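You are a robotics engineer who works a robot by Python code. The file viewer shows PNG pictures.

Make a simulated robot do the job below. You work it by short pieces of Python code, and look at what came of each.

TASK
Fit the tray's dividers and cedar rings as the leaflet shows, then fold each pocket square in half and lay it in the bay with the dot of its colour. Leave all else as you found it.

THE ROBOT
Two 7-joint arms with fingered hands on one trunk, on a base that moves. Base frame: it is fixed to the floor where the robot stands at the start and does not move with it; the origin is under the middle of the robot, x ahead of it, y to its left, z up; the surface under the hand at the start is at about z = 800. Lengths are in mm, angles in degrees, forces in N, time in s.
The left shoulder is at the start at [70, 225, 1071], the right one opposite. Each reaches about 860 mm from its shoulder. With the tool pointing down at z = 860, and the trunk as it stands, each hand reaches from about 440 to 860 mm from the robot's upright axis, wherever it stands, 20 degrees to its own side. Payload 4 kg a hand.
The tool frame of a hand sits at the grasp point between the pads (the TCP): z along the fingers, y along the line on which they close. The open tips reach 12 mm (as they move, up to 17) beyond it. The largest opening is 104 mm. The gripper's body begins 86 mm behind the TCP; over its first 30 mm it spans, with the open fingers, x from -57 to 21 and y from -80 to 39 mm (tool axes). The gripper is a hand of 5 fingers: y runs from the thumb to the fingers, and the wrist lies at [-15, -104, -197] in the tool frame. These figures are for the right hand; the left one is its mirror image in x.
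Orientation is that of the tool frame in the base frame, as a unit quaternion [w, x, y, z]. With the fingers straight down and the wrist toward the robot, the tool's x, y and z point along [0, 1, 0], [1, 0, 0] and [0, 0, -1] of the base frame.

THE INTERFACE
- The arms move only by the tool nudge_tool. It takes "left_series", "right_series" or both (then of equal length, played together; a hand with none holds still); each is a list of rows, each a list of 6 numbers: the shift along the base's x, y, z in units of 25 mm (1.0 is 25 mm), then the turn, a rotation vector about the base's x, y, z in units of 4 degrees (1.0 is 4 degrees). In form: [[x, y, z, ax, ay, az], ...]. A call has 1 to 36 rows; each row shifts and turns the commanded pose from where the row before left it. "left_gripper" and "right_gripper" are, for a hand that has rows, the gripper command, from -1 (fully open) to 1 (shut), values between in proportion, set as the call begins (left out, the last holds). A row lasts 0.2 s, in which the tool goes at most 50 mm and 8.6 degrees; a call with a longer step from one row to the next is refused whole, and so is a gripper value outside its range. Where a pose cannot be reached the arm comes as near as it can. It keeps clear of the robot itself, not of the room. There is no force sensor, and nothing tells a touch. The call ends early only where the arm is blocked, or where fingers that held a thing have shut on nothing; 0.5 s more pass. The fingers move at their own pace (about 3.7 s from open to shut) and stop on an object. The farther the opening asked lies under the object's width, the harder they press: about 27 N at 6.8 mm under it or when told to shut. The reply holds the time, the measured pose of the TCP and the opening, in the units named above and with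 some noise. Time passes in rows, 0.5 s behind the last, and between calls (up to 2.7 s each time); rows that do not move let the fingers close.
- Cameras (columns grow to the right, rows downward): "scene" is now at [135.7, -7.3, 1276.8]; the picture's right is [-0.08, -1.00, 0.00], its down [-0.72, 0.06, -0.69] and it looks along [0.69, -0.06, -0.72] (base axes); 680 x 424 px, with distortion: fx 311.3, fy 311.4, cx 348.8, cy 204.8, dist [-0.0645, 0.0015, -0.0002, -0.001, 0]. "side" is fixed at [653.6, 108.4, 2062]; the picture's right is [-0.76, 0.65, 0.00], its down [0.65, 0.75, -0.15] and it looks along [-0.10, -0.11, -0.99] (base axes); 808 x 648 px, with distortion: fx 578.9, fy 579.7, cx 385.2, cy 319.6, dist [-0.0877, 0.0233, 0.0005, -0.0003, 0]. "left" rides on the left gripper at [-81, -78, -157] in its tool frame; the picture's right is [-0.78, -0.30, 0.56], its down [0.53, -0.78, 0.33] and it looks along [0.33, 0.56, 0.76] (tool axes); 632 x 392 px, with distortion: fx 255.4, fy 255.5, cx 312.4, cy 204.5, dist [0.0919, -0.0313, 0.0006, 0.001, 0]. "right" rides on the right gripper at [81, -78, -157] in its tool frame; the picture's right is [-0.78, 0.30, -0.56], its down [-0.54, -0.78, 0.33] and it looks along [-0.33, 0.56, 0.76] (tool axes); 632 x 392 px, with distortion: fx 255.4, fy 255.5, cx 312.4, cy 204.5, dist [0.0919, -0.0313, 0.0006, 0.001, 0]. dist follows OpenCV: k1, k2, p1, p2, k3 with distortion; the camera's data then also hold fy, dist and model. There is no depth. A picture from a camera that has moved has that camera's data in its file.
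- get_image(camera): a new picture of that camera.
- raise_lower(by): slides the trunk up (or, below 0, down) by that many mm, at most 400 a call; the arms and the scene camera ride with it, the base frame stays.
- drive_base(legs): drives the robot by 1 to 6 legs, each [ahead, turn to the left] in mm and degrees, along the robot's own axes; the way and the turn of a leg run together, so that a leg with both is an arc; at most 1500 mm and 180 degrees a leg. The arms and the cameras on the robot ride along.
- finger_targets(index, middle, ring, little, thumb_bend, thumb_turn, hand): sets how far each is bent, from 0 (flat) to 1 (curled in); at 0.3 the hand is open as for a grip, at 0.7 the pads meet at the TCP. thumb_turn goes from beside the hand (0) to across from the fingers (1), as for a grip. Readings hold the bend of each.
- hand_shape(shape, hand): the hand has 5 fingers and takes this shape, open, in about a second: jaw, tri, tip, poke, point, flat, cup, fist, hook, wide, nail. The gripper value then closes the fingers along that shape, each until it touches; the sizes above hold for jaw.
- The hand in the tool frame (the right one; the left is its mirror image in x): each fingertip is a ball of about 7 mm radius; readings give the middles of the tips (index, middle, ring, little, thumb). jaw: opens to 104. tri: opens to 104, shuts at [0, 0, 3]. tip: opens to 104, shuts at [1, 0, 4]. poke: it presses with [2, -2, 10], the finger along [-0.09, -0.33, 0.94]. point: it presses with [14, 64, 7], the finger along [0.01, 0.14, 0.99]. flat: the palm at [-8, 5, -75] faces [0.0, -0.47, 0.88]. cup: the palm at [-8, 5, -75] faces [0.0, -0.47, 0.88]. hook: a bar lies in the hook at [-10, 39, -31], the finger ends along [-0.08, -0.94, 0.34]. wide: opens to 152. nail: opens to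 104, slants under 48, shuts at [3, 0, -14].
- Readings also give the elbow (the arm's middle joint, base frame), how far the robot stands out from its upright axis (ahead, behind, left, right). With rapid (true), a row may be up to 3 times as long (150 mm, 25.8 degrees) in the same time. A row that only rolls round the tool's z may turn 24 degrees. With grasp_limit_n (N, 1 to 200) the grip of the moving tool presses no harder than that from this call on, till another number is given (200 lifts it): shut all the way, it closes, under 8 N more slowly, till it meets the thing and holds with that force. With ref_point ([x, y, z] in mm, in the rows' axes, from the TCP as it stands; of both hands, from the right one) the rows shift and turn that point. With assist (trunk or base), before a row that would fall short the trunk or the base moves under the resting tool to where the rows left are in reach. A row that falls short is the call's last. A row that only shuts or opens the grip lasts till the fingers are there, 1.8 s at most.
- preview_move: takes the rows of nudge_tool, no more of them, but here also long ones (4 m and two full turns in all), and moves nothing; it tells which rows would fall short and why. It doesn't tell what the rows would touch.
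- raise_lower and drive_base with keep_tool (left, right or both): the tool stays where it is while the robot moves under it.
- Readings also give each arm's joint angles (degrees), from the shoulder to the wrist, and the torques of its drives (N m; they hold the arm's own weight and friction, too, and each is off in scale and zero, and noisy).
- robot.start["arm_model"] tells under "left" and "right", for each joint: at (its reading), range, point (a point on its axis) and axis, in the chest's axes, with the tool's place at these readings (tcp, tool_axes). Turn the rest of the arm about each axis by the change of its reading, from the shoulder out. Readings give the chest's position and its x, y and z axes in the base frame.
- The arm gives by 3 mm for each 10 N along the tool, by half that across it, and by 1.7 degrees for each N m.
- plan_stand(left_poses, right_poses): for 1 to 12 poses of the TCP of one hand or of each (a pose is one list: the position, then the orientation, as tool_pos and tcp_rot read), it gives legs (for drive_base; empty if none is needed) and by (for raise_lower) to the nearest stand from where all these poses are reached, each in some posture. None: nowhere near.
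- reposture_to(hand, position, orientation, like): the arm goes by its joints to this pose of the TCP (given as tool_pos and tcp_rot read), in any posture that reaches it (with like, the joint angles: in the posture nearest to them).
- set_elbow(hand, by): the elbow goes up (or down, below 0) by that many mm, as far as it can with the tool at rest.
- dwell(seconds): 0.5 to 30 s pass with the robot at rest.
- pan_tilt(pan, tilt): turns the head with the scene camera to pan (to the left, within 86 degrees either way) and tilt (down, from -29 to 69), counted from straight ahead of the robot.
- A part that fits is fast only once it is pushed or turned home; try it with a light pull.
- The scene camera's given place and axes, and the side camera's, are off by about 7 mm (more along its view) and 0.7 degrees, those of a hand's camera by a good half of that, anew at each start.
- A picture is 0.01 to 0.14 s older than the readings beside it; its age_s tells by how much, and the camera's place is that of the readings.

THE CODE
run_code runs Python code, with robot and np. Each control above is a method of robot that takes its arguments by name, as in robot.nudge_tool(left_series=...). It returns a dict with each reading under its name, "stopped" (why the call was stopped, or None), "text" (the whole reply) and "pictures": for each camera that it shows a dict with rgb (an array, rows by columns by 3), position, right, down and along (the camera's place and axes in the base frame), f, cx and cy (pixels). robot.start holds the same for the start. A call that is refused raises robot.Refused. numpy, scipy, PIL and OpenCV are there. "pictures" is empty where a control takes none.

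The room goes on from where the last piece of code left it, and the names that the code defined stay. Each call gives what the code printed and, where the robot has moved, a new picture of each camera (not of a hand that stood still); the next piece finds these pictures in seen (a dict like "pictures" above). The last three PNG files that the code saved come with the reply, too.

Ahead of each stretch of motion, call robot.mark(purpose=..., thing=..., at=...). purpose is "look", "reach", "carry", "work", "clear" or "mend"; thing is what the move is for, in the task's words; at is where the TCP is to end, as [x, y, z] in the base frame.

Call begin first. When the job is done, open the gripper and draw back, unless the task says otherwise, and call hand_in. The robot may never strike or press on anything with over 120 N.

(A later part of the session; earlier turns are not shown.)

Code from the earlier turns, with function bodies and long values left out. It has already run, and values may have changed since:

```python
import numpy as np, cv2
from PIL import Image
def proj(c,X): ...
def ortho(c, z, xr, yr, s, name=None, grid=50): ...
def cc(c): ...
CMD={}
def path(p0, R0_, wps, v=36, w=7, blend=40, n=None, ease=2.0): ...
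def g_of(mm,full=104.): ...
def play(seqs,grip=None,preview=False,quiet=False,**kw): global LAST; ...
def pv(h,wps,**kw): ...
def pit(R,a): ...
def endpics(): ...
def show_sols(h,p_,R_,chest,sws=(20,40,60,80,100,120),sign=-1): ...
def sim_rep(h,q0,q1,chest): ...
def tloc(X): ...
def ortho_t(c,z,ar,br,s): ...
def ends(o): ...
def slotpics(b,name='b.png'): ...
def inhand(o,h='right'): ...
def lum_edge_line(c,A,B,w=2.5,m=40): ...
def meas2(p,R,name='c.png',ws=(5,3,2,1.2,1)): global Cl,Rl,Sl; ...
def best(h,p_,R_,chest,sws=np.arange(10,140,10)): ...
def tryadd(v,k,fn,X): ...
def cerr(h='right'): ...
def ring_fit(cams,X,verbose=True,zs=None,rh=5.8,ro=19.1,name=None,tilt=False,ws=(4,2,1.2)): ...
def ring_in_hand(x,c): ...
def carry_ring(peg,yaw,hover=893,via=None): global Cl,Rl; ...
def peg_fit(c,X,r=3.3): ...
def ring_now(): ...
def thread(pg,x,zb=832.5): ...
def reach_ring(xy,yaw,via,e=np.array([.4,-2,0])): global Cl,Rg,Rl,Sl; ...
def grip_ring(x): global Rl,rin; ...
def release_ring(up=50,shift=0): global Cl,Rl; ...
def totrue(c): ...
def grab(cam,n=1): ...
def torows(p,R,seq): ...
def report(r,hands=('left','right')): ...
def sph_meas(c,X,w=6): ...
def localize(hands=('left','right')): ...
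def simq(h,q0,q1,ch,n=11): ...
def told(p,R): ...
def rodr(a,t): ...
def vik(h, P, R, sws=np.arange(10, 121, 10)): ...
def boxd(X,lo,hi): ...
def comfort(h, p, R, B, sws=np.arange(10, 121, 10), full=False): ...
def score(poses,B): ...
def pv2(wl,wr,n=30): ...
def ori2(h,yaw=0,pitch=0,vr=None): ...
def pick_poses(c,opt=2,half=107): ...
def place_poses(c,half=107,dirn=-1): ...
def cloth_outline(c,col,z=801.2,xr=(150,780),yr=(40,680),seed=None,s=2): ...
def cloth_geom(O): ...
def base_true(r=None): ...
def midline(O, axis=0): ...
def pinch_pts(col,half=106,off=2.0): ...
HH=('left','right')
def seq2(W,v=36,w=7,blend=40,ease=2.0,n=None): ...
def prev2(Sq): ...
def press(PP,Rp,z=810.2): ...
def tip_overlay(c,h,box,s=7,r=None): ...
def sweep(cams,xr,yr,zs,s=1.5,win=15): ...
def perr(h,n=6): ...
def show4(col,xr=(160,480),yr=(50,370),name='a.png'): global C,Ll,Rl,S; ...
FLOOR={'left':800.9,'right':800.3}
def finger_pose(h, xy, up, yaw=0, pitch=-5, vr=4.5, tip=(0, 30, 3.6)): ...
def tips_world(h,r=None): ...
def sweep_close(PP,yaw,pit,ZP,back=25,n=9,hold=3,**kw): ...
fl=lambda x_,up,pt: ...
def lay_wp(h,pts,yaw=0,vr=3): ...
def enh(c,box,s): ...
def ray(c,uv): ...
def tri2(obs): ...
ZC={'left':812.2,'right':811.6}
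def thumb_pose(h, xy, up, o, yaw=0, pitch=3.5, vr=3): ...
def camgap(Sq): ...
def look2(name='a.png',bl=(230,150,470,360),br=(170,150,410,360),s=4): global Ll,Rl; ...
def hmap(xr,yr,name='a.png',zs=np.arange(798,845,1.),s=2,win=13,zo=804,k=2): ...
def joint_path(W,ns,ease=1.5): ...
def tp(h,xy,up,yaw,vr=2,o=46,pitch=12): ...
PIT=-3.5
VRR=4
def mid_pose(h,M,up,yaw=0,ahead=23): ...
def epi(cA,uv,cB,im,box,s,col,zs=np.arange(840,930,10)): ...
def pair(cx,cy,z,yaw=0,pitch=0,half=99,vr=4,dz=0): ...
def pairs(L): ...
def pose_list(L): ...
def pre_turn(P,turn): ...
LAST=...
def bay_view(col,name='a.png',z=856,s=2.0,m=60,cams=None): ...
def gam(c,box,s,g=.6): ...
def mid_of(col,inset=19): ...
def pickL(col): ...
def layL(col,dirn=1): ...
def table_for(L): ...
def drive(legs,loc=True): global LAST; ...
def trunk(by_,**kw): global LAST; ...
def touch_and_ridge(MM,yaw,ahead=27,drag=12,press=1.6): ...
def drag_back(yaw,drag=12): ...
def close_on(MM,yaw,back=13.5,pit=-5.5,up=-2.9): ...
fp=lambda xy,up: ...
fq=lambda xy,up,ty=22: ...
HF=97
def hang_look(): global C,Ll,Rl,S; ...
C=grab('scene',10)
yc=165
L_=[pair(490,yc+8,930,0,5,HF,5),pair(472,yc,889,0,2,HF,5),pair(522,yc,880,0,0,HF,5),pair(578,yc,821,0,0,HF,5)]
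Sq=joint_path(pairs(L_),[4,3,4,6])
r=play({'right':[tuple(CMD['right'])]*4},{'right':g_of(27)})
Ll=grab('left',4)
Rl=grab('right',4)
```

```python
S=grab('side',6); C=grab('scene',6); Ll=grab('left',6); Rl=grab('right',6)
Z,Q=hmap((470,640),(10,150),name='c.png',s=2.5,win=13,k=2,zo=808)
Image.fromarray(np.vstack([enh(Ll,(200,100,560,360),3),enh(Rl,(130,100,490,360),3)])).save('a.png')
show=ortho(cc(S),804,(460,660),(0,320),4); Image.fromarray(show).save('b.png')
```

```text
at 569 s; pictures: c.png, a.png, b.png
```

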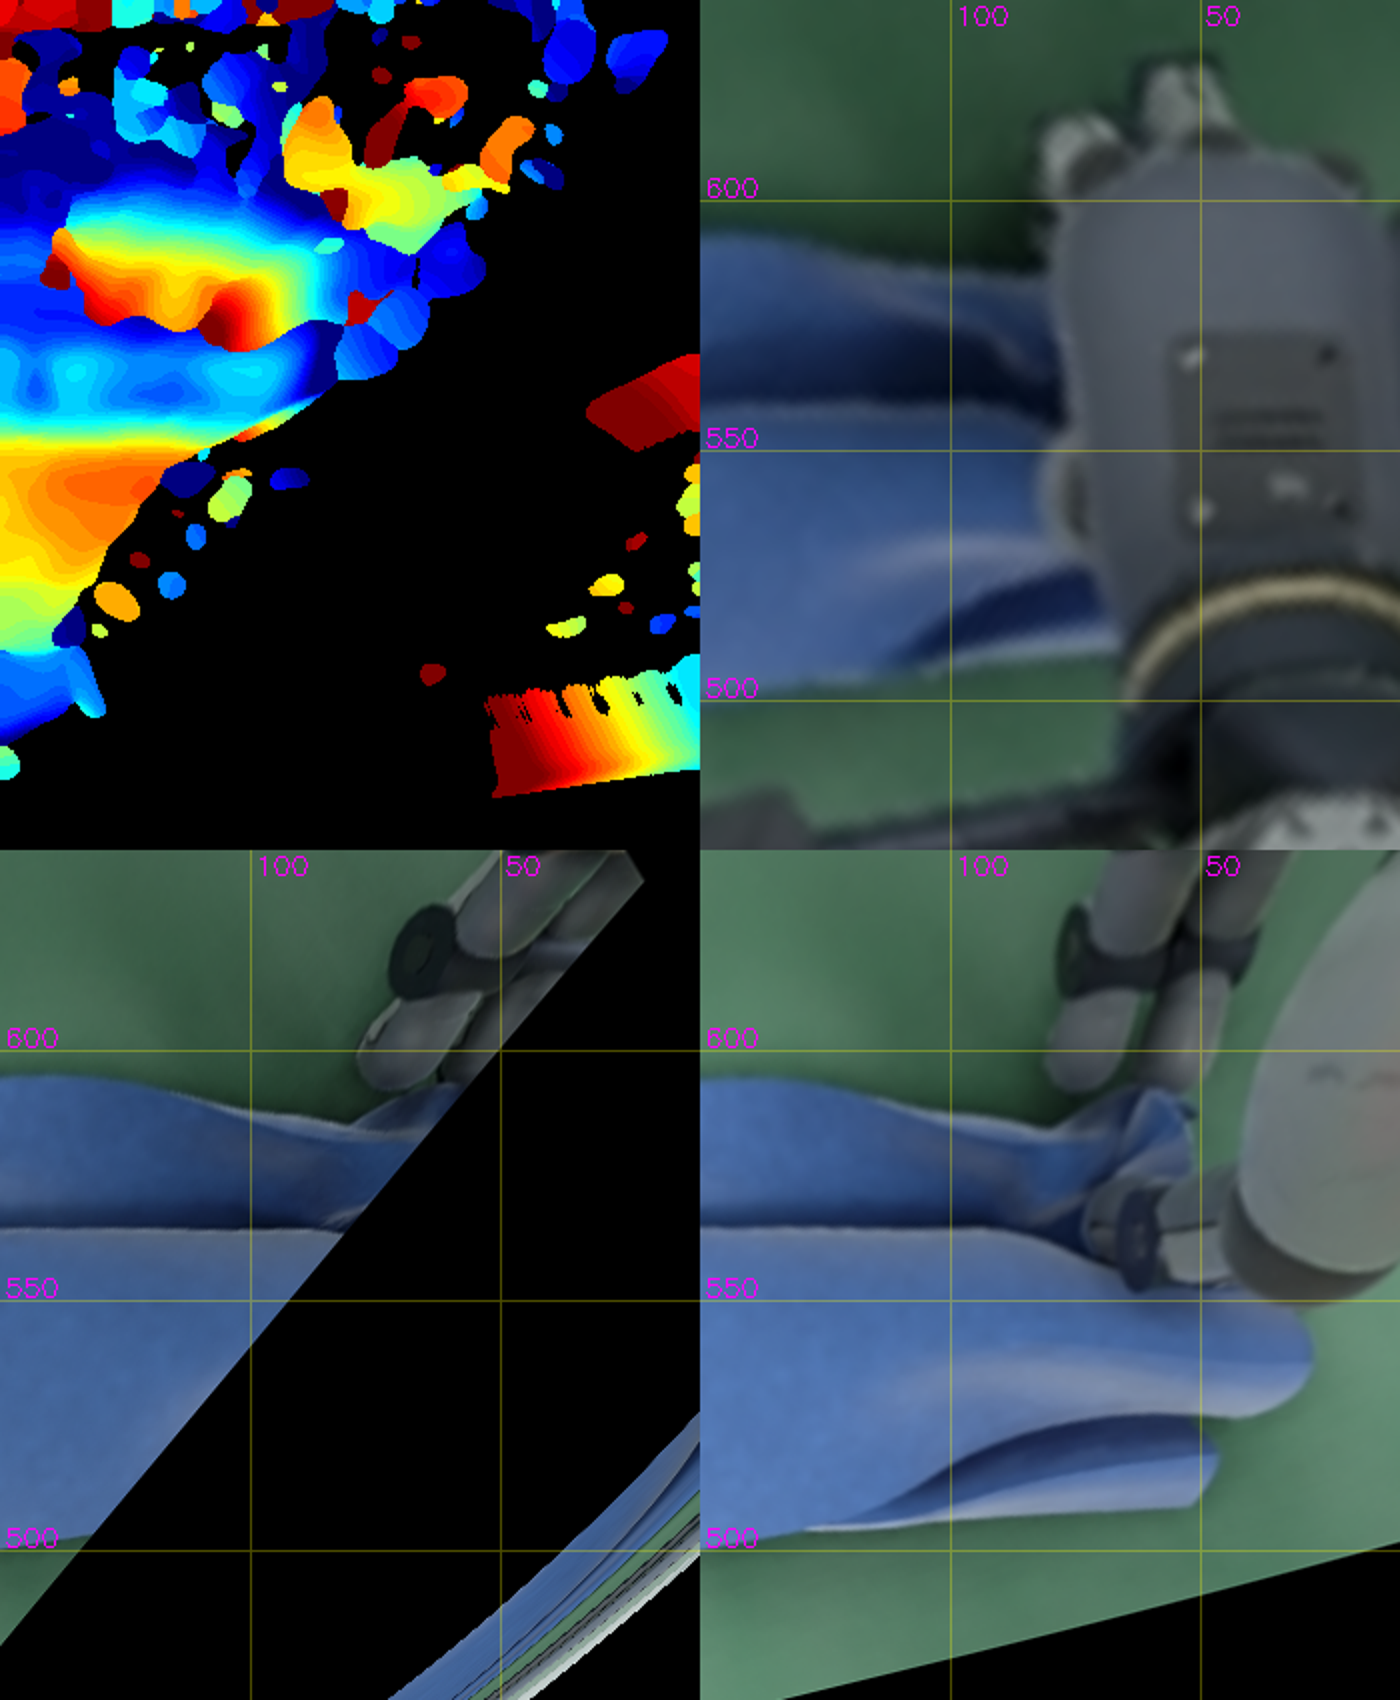

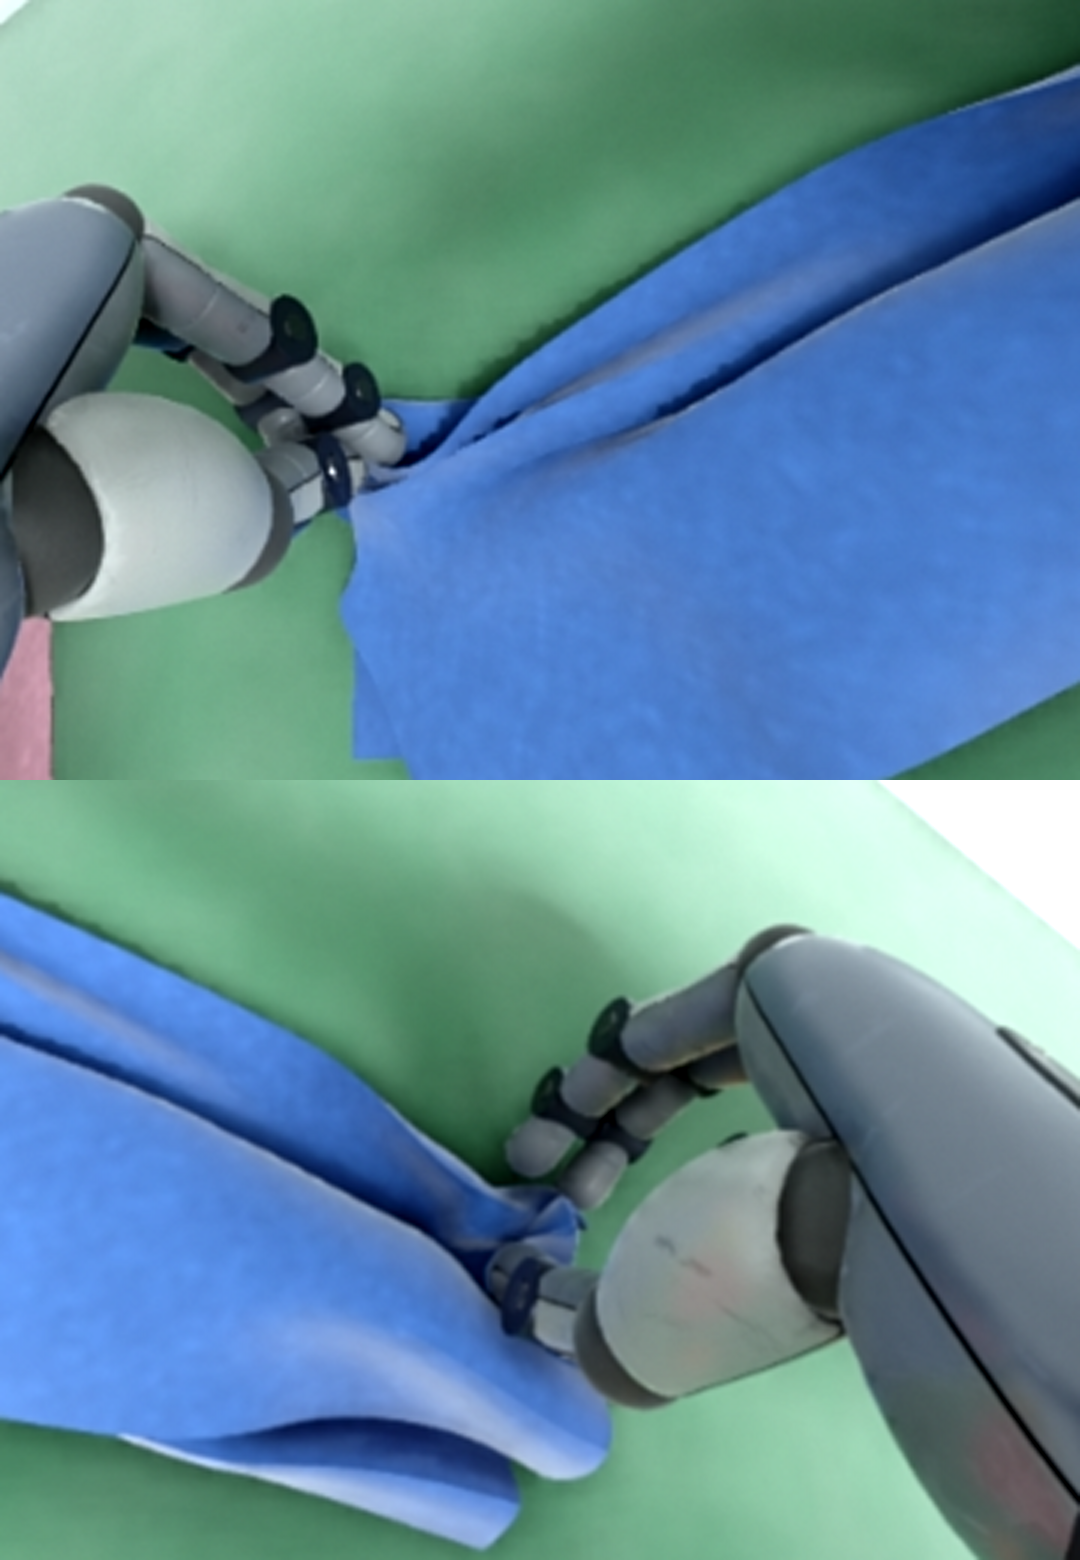

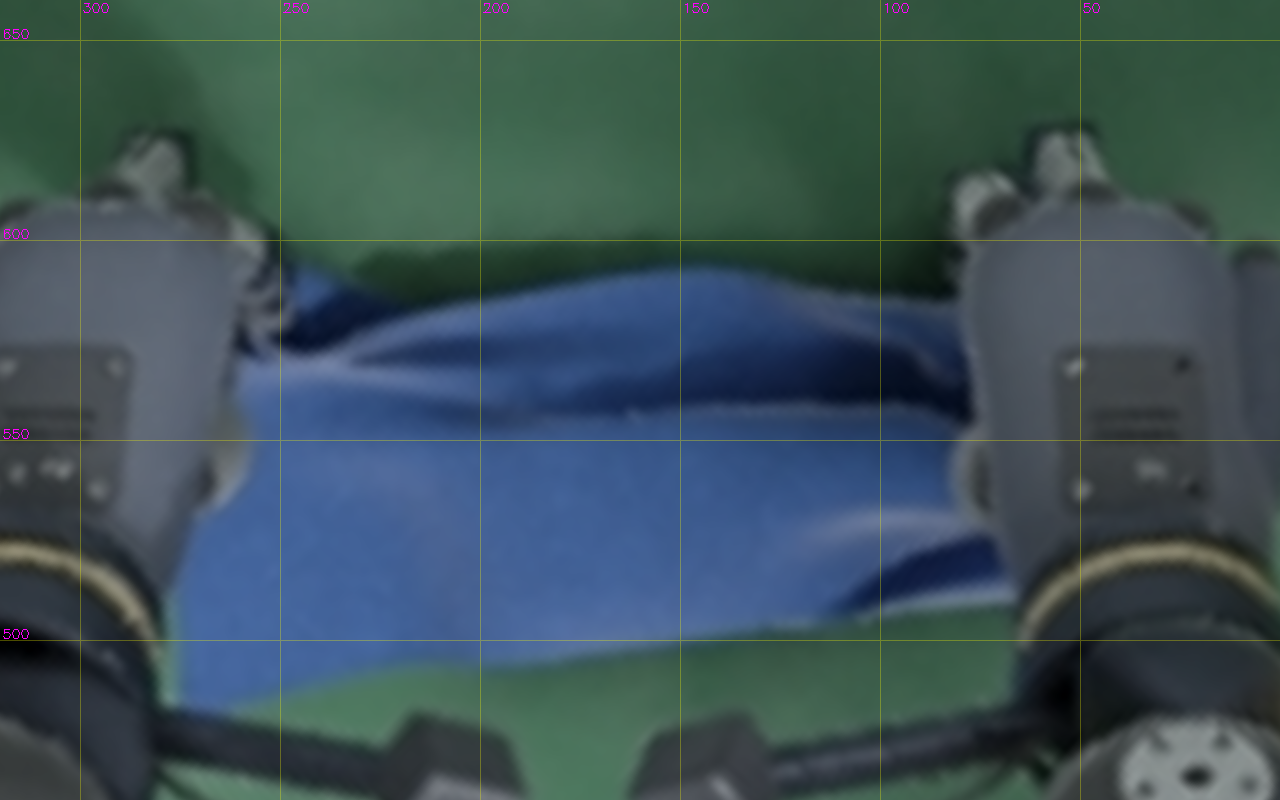

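```python
Rl=grab('right',12)
Image.fromarray(gam(Rl,(260,195,360,295),14,.7)).save('a.png')
Image.fromarray(gam(C,(300,150,520,300),7,.7)).save('b.png')
print(proj(cc(C),np.array([[580,68,810],[580,262,810]])))
print(LAST['right_fingertips'],LAST['left_fingertips'],LAST['right_bend'],LAST['left_bend'])
```

```text
[[362.60134277 179.68460753]
 [292.8379296  156.11301006]]
[[7.9, 16.3, 3.5], [-8.6, 14.2, 2.7], [-25.3, -7.0, -59.2], [-36.3, -7.0, -64.5], [1.7, -12.0, 0.6]] [[-9.3, 7.1, 4.8], [9.1, 12.0, 0.9], [25.3, -5.0, -65.9], [36.9, -6.1, -70.8], [1.1, 4.4, 0.7]] [0.64, 0.65, 0.98, 0.99, 0.63, 1.0] [0.68, 0.68, 1.0, 1.0, 0.7, 1.0]
at 569 s; pictures: a.png, b.png
```

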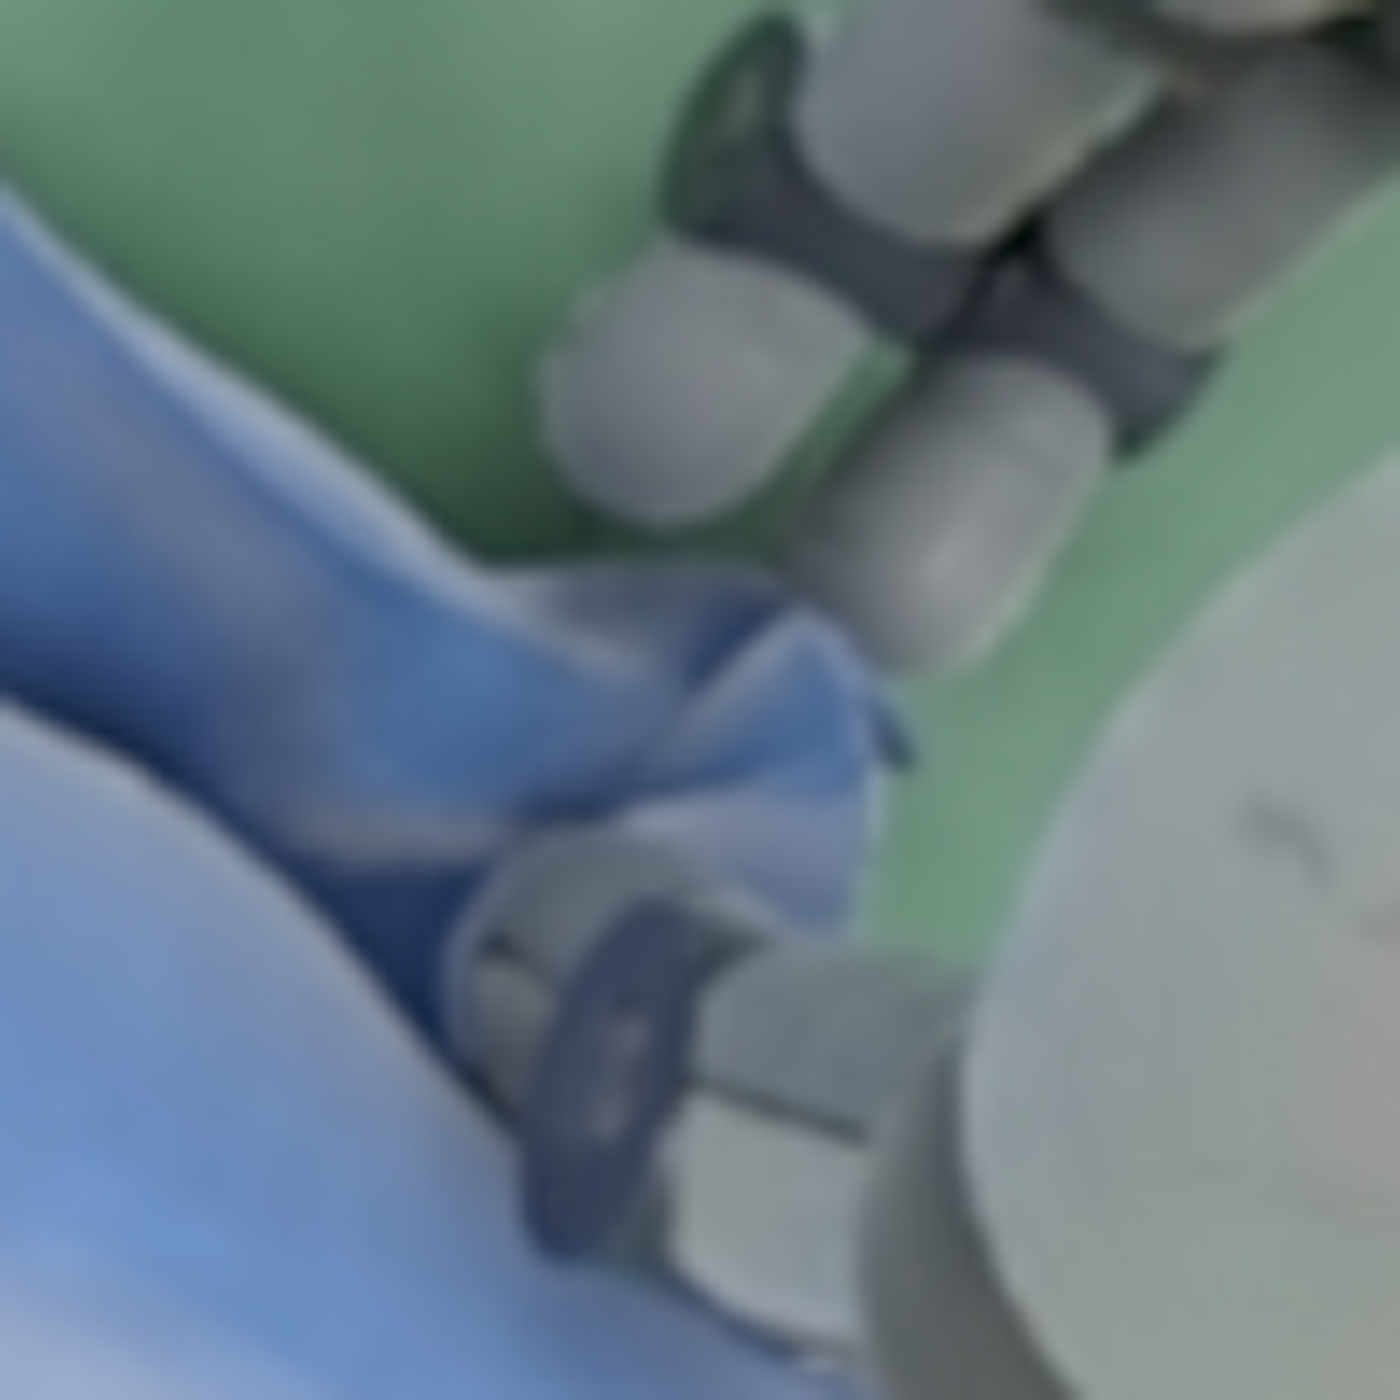

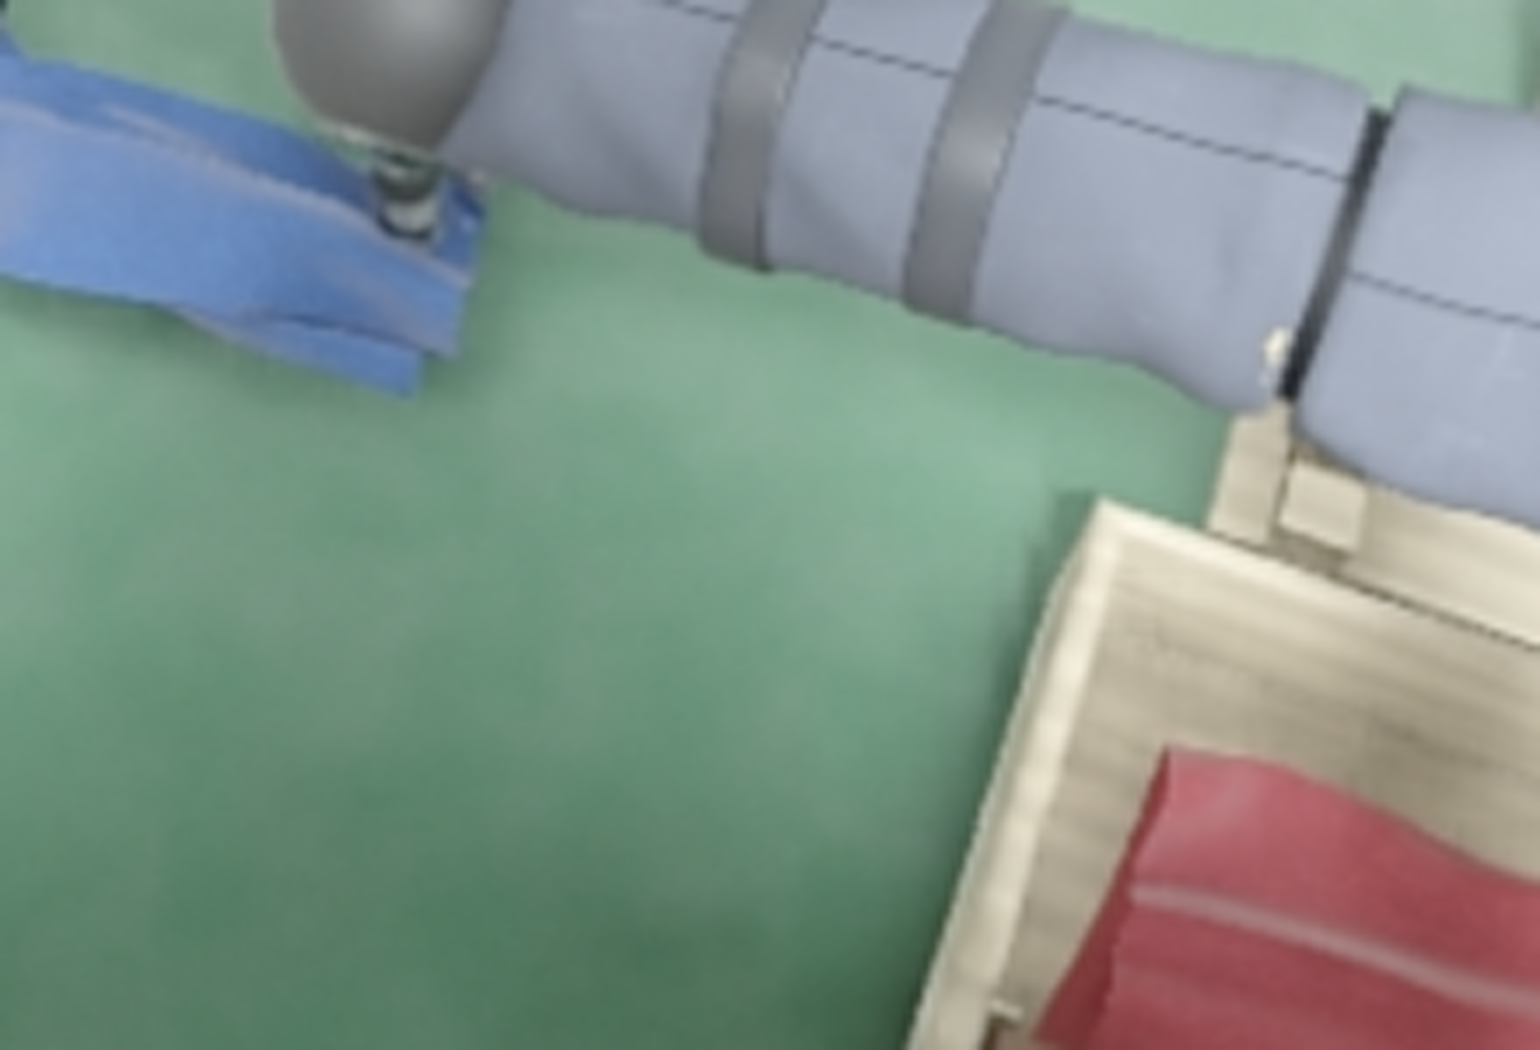

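```python
robot.mark(purpose='mend',thing='blue pocket square',at=[581,70,816])
Sq={'right':path(*CMD['right'],[(np.array([581,70,816.]),None)],v=4,ease=1)}
Sq['left']=[tuple(CMD['left'])]*len(Sq['right'])
print(camgap(Sq))
r=play({'right':Sq['right']})
print(tips_world('right'),perr('right'))
r=play({'right':[tuple(CMD['right'])]*6},{'right':1})
print(r['stopped'])
look2(bl=(200,100,560,360),br=(130,100,490,360),s=3)
Image.fromarray(gam(Rl,(260,195,360,295),12,.7)).save('b.png')
```

```text
[25, 24, 23]
right pos [580.   69.7 815.5] err [-1.  -0.3 -0.5] roterr [ 0.1  0.3 -0.3] open 18.6 q [64.4, 9.7, -86.4, 74.2, 28.6, -77.5, 94.4]
t 569.5 stopped None chest [1.1, -152.6, 1201.4] base [0.4, -152.2, 20.6]
[[595.5, 79.0, 804.8], [595.1, 61.0, 804.8], [562.6, 70.3, 804.0]] (array([-0.82, -0.11, -0.94]), array([ 0.06,  0.28, -0.24]))
right pos [579.6  69.9 816.6] err [-1.4 -0.1  0.6] roterr [ 0.2  0.3 -0.1] open 4.1 q [64.4, 9.7, -86.4, 74.3, 28.6, -77.5, 94.5]
t 571.4 stopped None chest [0.6, -152.9, 1201.4] base [0.4, -152.2, 20.6]
None
left [[584.5, 252.7, 809.4], [589.4, 271.4, 811.7], [581.8, 263.5, 811.3]] (array([-0.38,  0.3 , -1.  ]), array([ 0.14, -0.02, -0.11])) [0.68, 0.68, 1.0, 1.0, 0.7, 1.0] [-9.3, 7.1, 4.8] [9.1, 12.0, 0.9] [1.1, 4.4, 0.7] [16.86, 0.4, 5.24, 4.74, -0.12, 0.75, -0.12]
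right [[589.7, 81.2, 807.9], [583.5, 60.8, 808.0], [577.7, 73.4, 808.5]] (array([-0.72,  0.01, -0.54]), array([ 0.1 ,  0.24, -0.24])) [0.68, 0.71, 1.0, 1.0, 0.69, 1.0] [11.1, 10.1, 3.0] [-9.2, 4.0, 1.0] [3.4, -1.9, 0.4] [14.09, -1.02, 7.31, 2.58, -0.64, -0.12, 0.0]
at 572 s; pictures: scene, right, side, a.png, b.png
```

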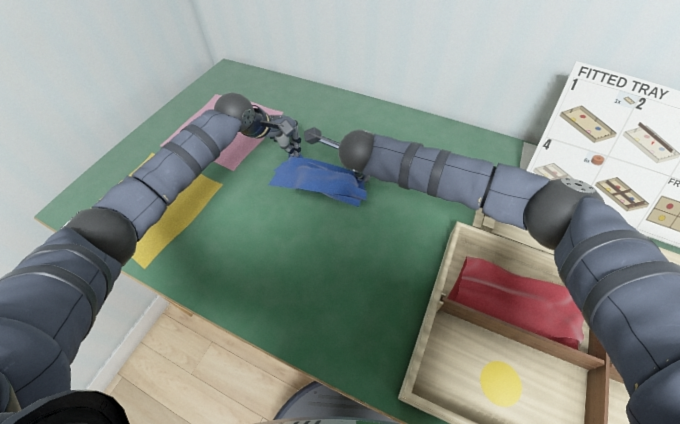

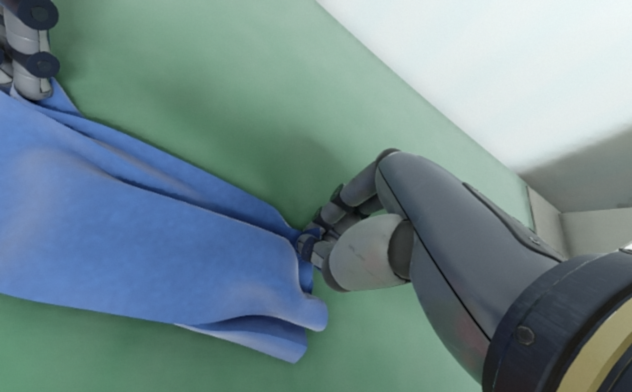

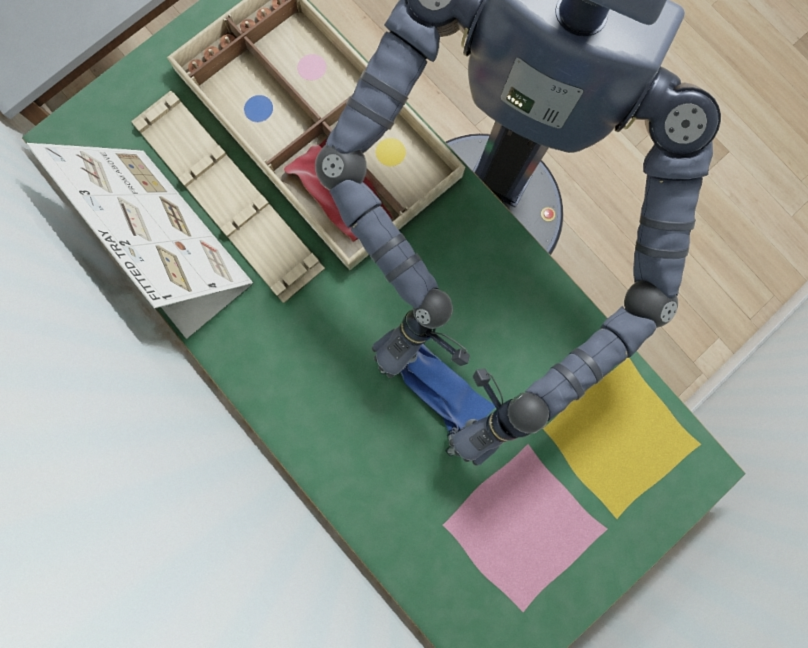

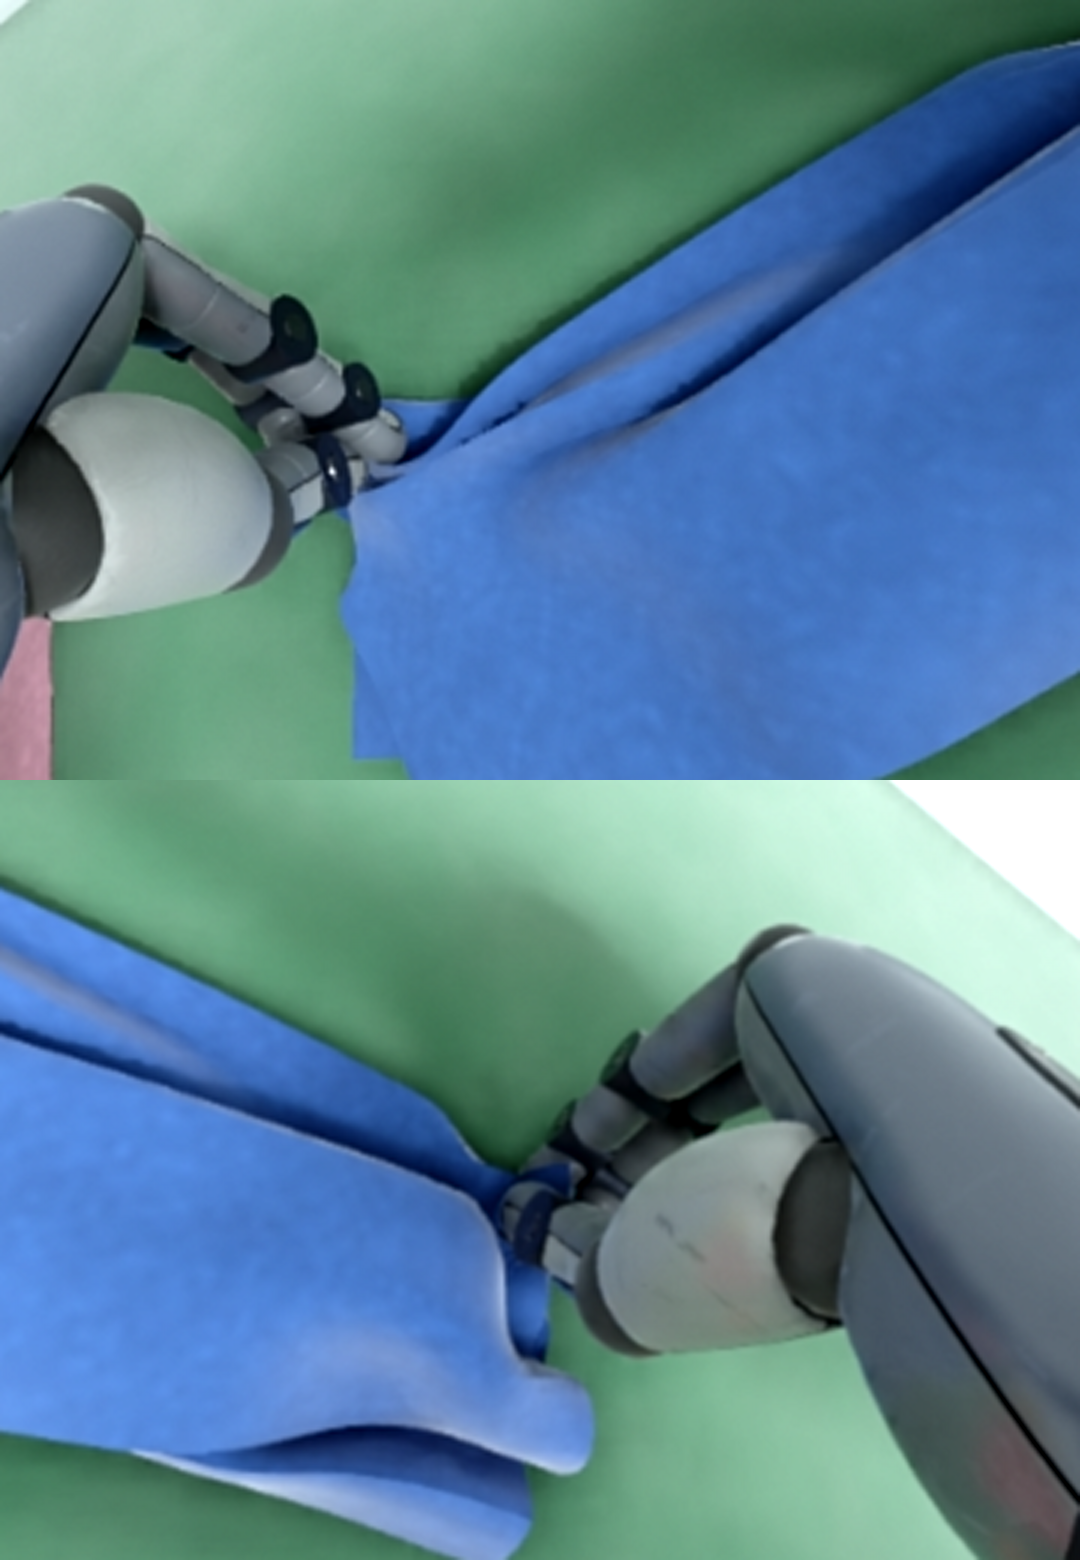

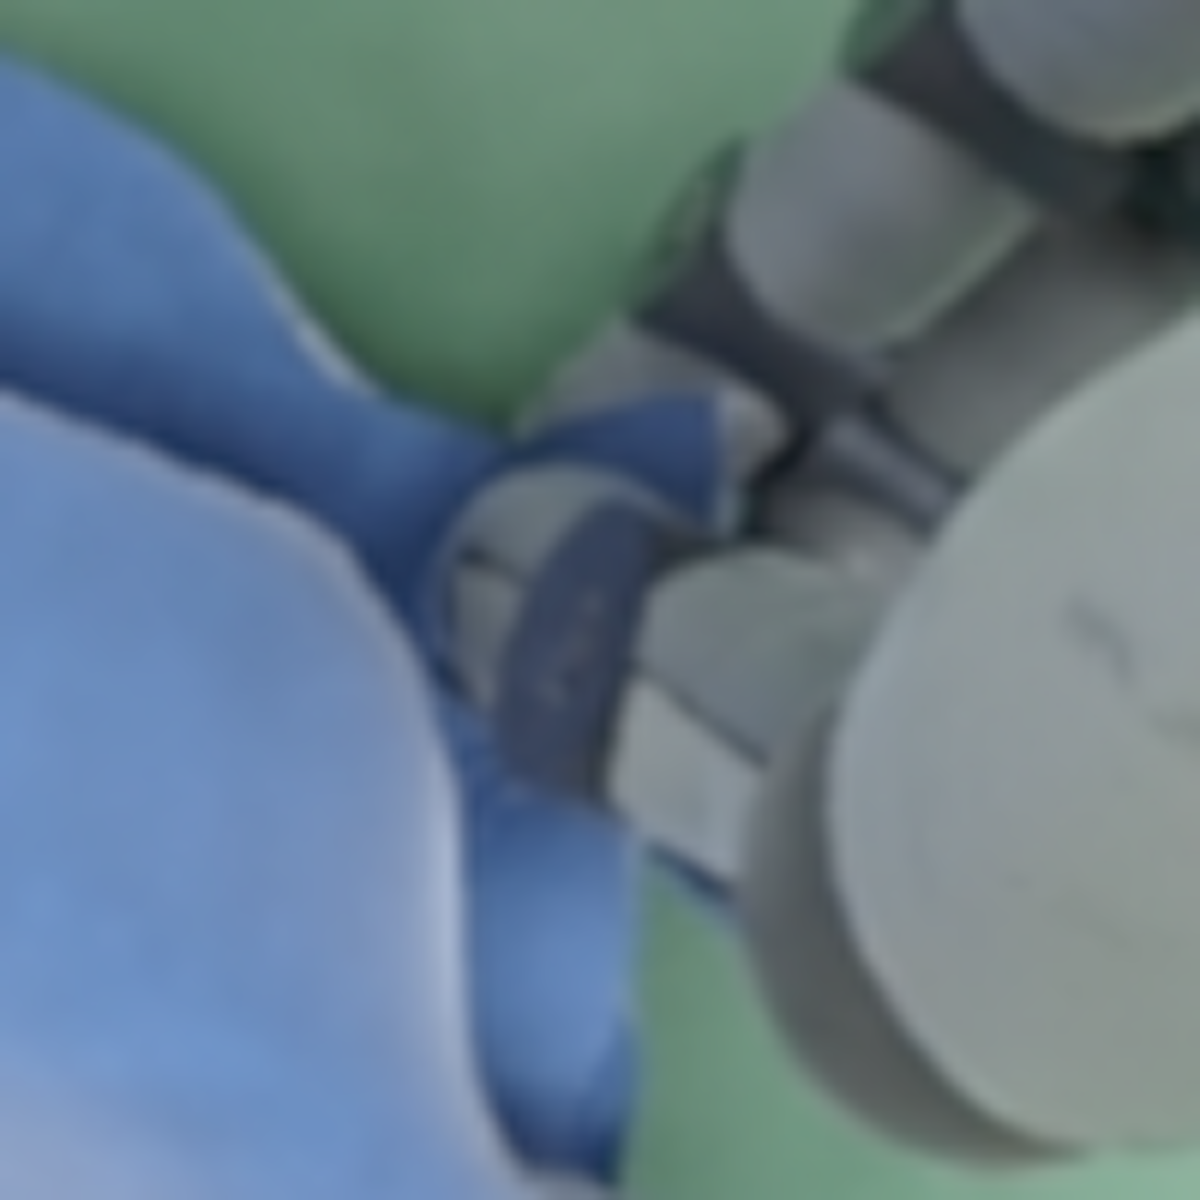

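```python
HF=95.5; yc=166
robot.mark(purpose='carry',thing='blue pocket square',at=[560,166,975])
W=pairs([pair(574,yc,870,0,3,HF,5),pair(560,yc,975,0,10,HF,5)])
Sq=seq2(W,v=22,ease=2); print(camgap(Sq),prev2(Sq))
r=play(Sq)
hang_look()
```

```text
[23, 23, 22, 22, 22, 22, 22, 22, 22, 22] (10, 'every row is in reach')
left pos [560.1 262.3 973.5] err [ 0.1  0.8 -1.5] roterr [ 0.1  0.3 -0.3] open 0.0 q [54.2, 38.2, -43.5, 88.4, 54.1, -62.4, 14.5]
right pos [558.9  71.1 974.5] err [-1.1  0.6 -0.5] roterr [ 0.1  0.3 -0. ] open 2.5 q [76.4, 11.7, -82.8, 93.1, 29.7, -97.0, 96.6]
t 574.9 stopped None chest [1.4, -152.7, 1201.8] base [0.4, -152.2, 20.6]
scene (234, 54, 404, 224)
side (365, 316, 515, 466)
at 576 s; pictures: scene, right, left, side, a.png, b.png
```

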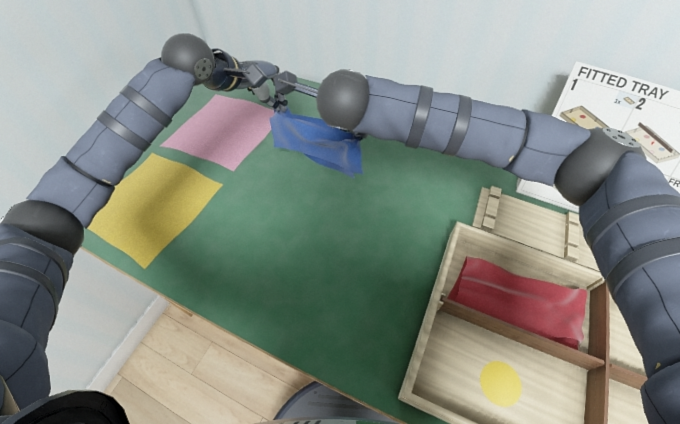

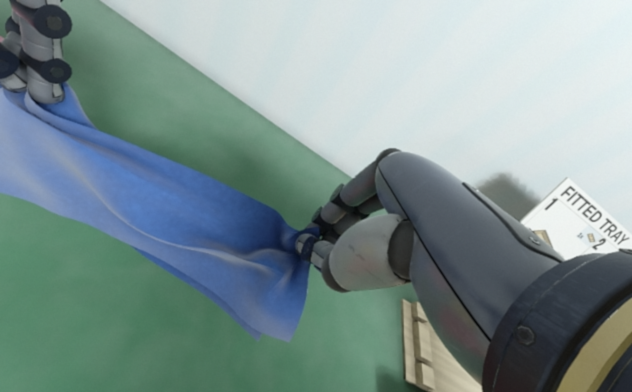

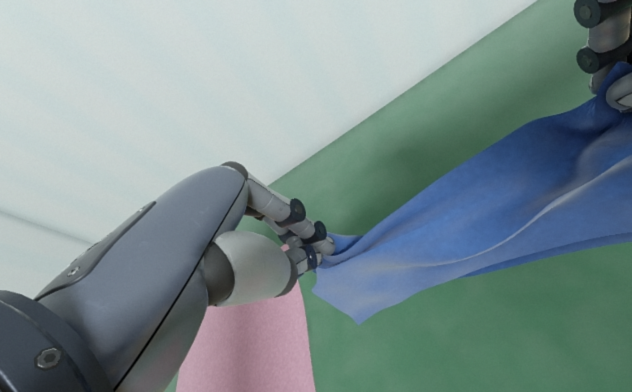

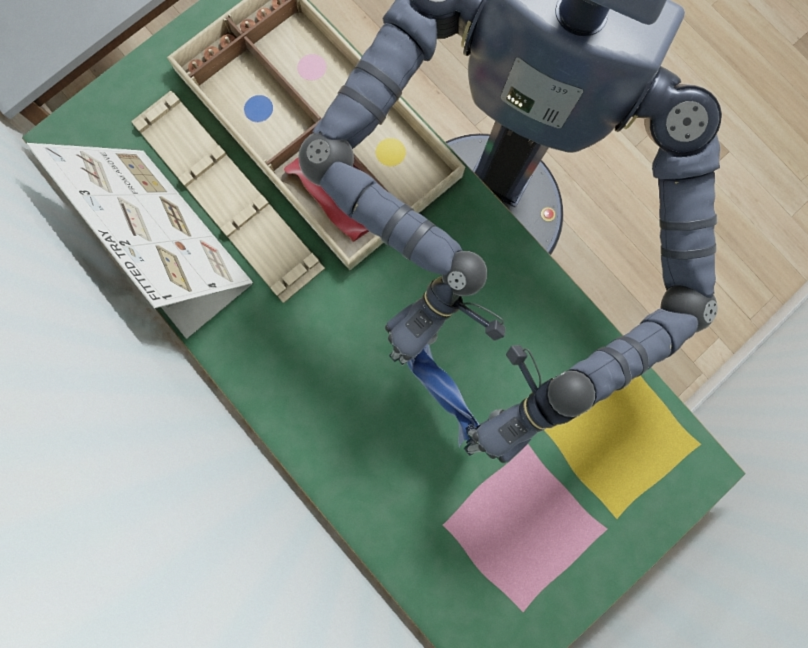

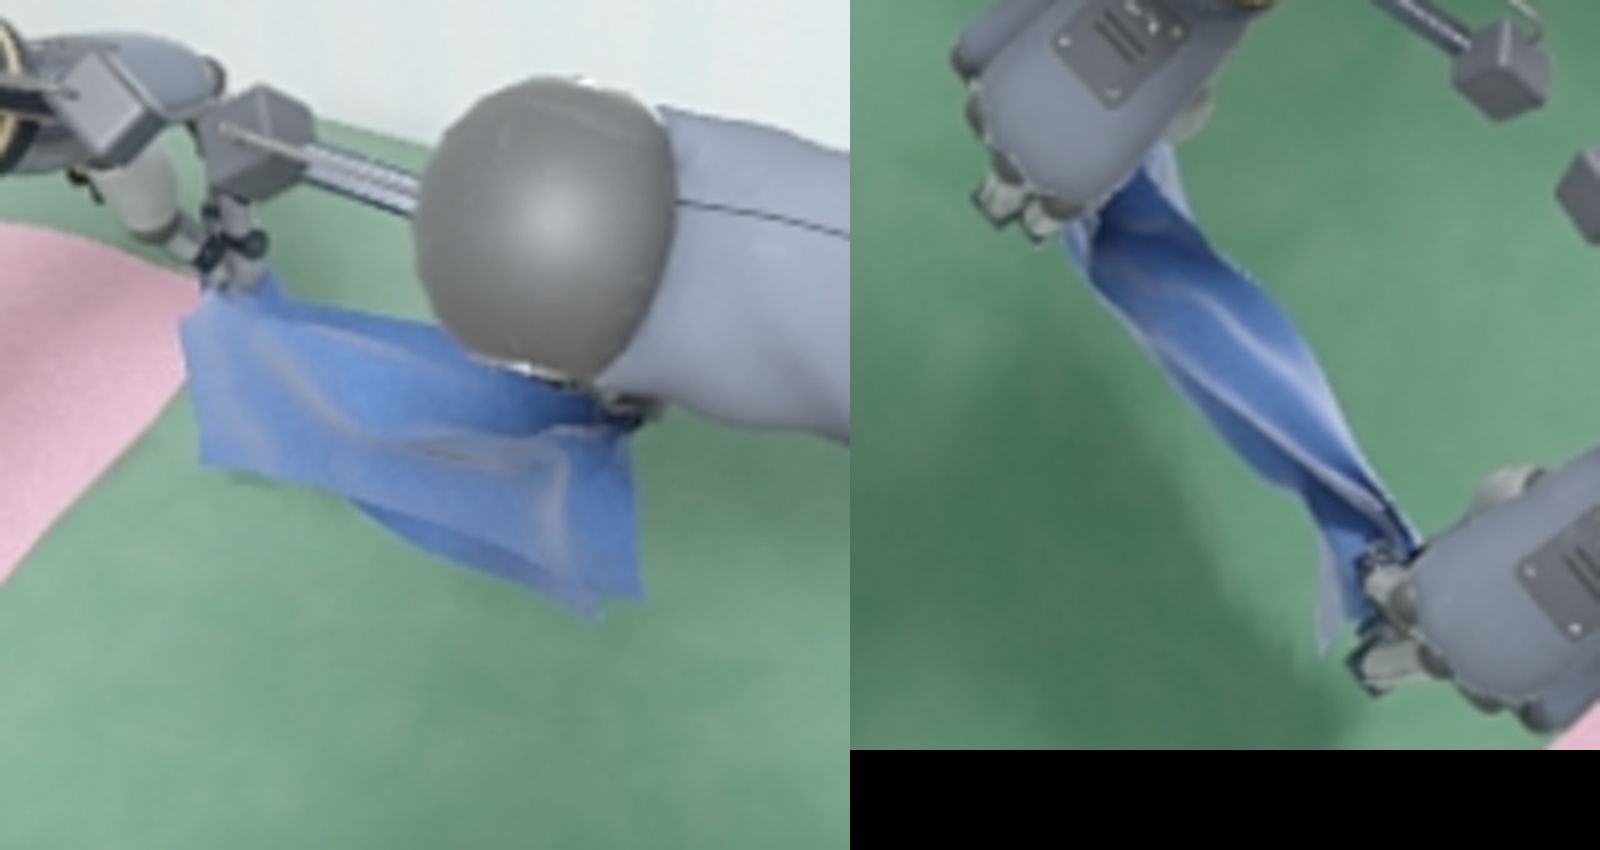

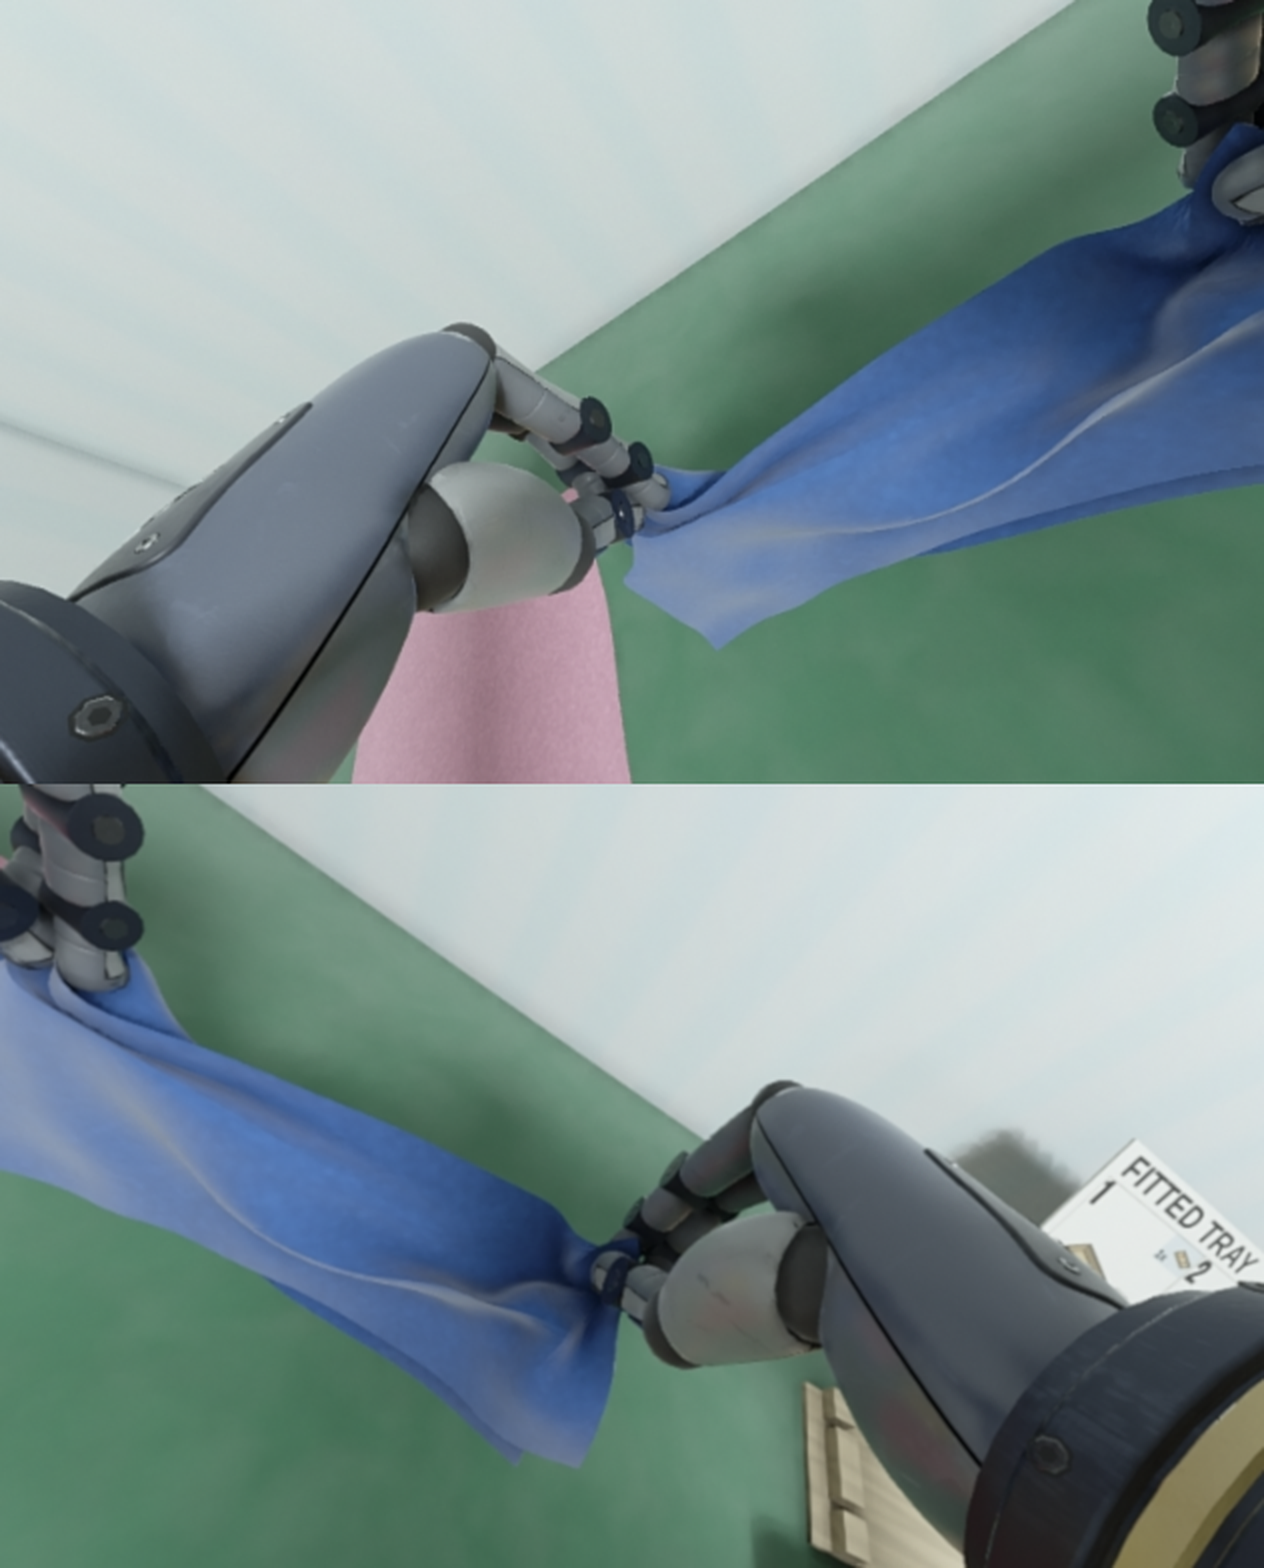

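```python
print('near left',tri2([(C,(274.2,146.6)),(Ll,(359,324))]))
print('near right',tri2([(C,(362.6,173.6)),(Rl,(291,341))]))
print('far right',tri2([(C,(354.6,178)),(Rl,(258.5,340))]))
print('far left',tri2([(S,(460,447)),(Rl,(66.5,84.5))]),tri2([(S,(460,447)),(Ll,(327.5,233.5))]),tri2([(S,(460,447)),(C,(287.6,108))]))
print({h:tips_world(h) for h in HH})
Image.fromarray(np.hstack([gam(S,(425,390,495,460),12,.7),gam(Rl,(0,50,140,190),6,.7)])).save('a.png')
```

```text
near left (array([543.2, 282.3, 868.7]), [0.3, 0.3])
near right (array([510.4,  42.4, 918.5]), [0.9, 0.9])
far right (array([509. ,  59.9, 896.8]), [0.4, 0.4])
far left (array([603.4, 270.3, 941.8]), [1.1, 1.1]) (array([604.8, 266.1, 933.2]), [4.6, 4.6]) (array([604.3, 268.9, 941.1]), [0.6, 0.6])
{'left': [[567.7, 252.5, 964.1], [572.3, 271.2, 967.2], [564.6, 263.3, 965.5]], 'right': [[571.1, 72.6, 965.7], [560.6, 61.1, 965.8], [557.5, 74.7, 966.6]]}
at 576 s; pictures: a.png
```

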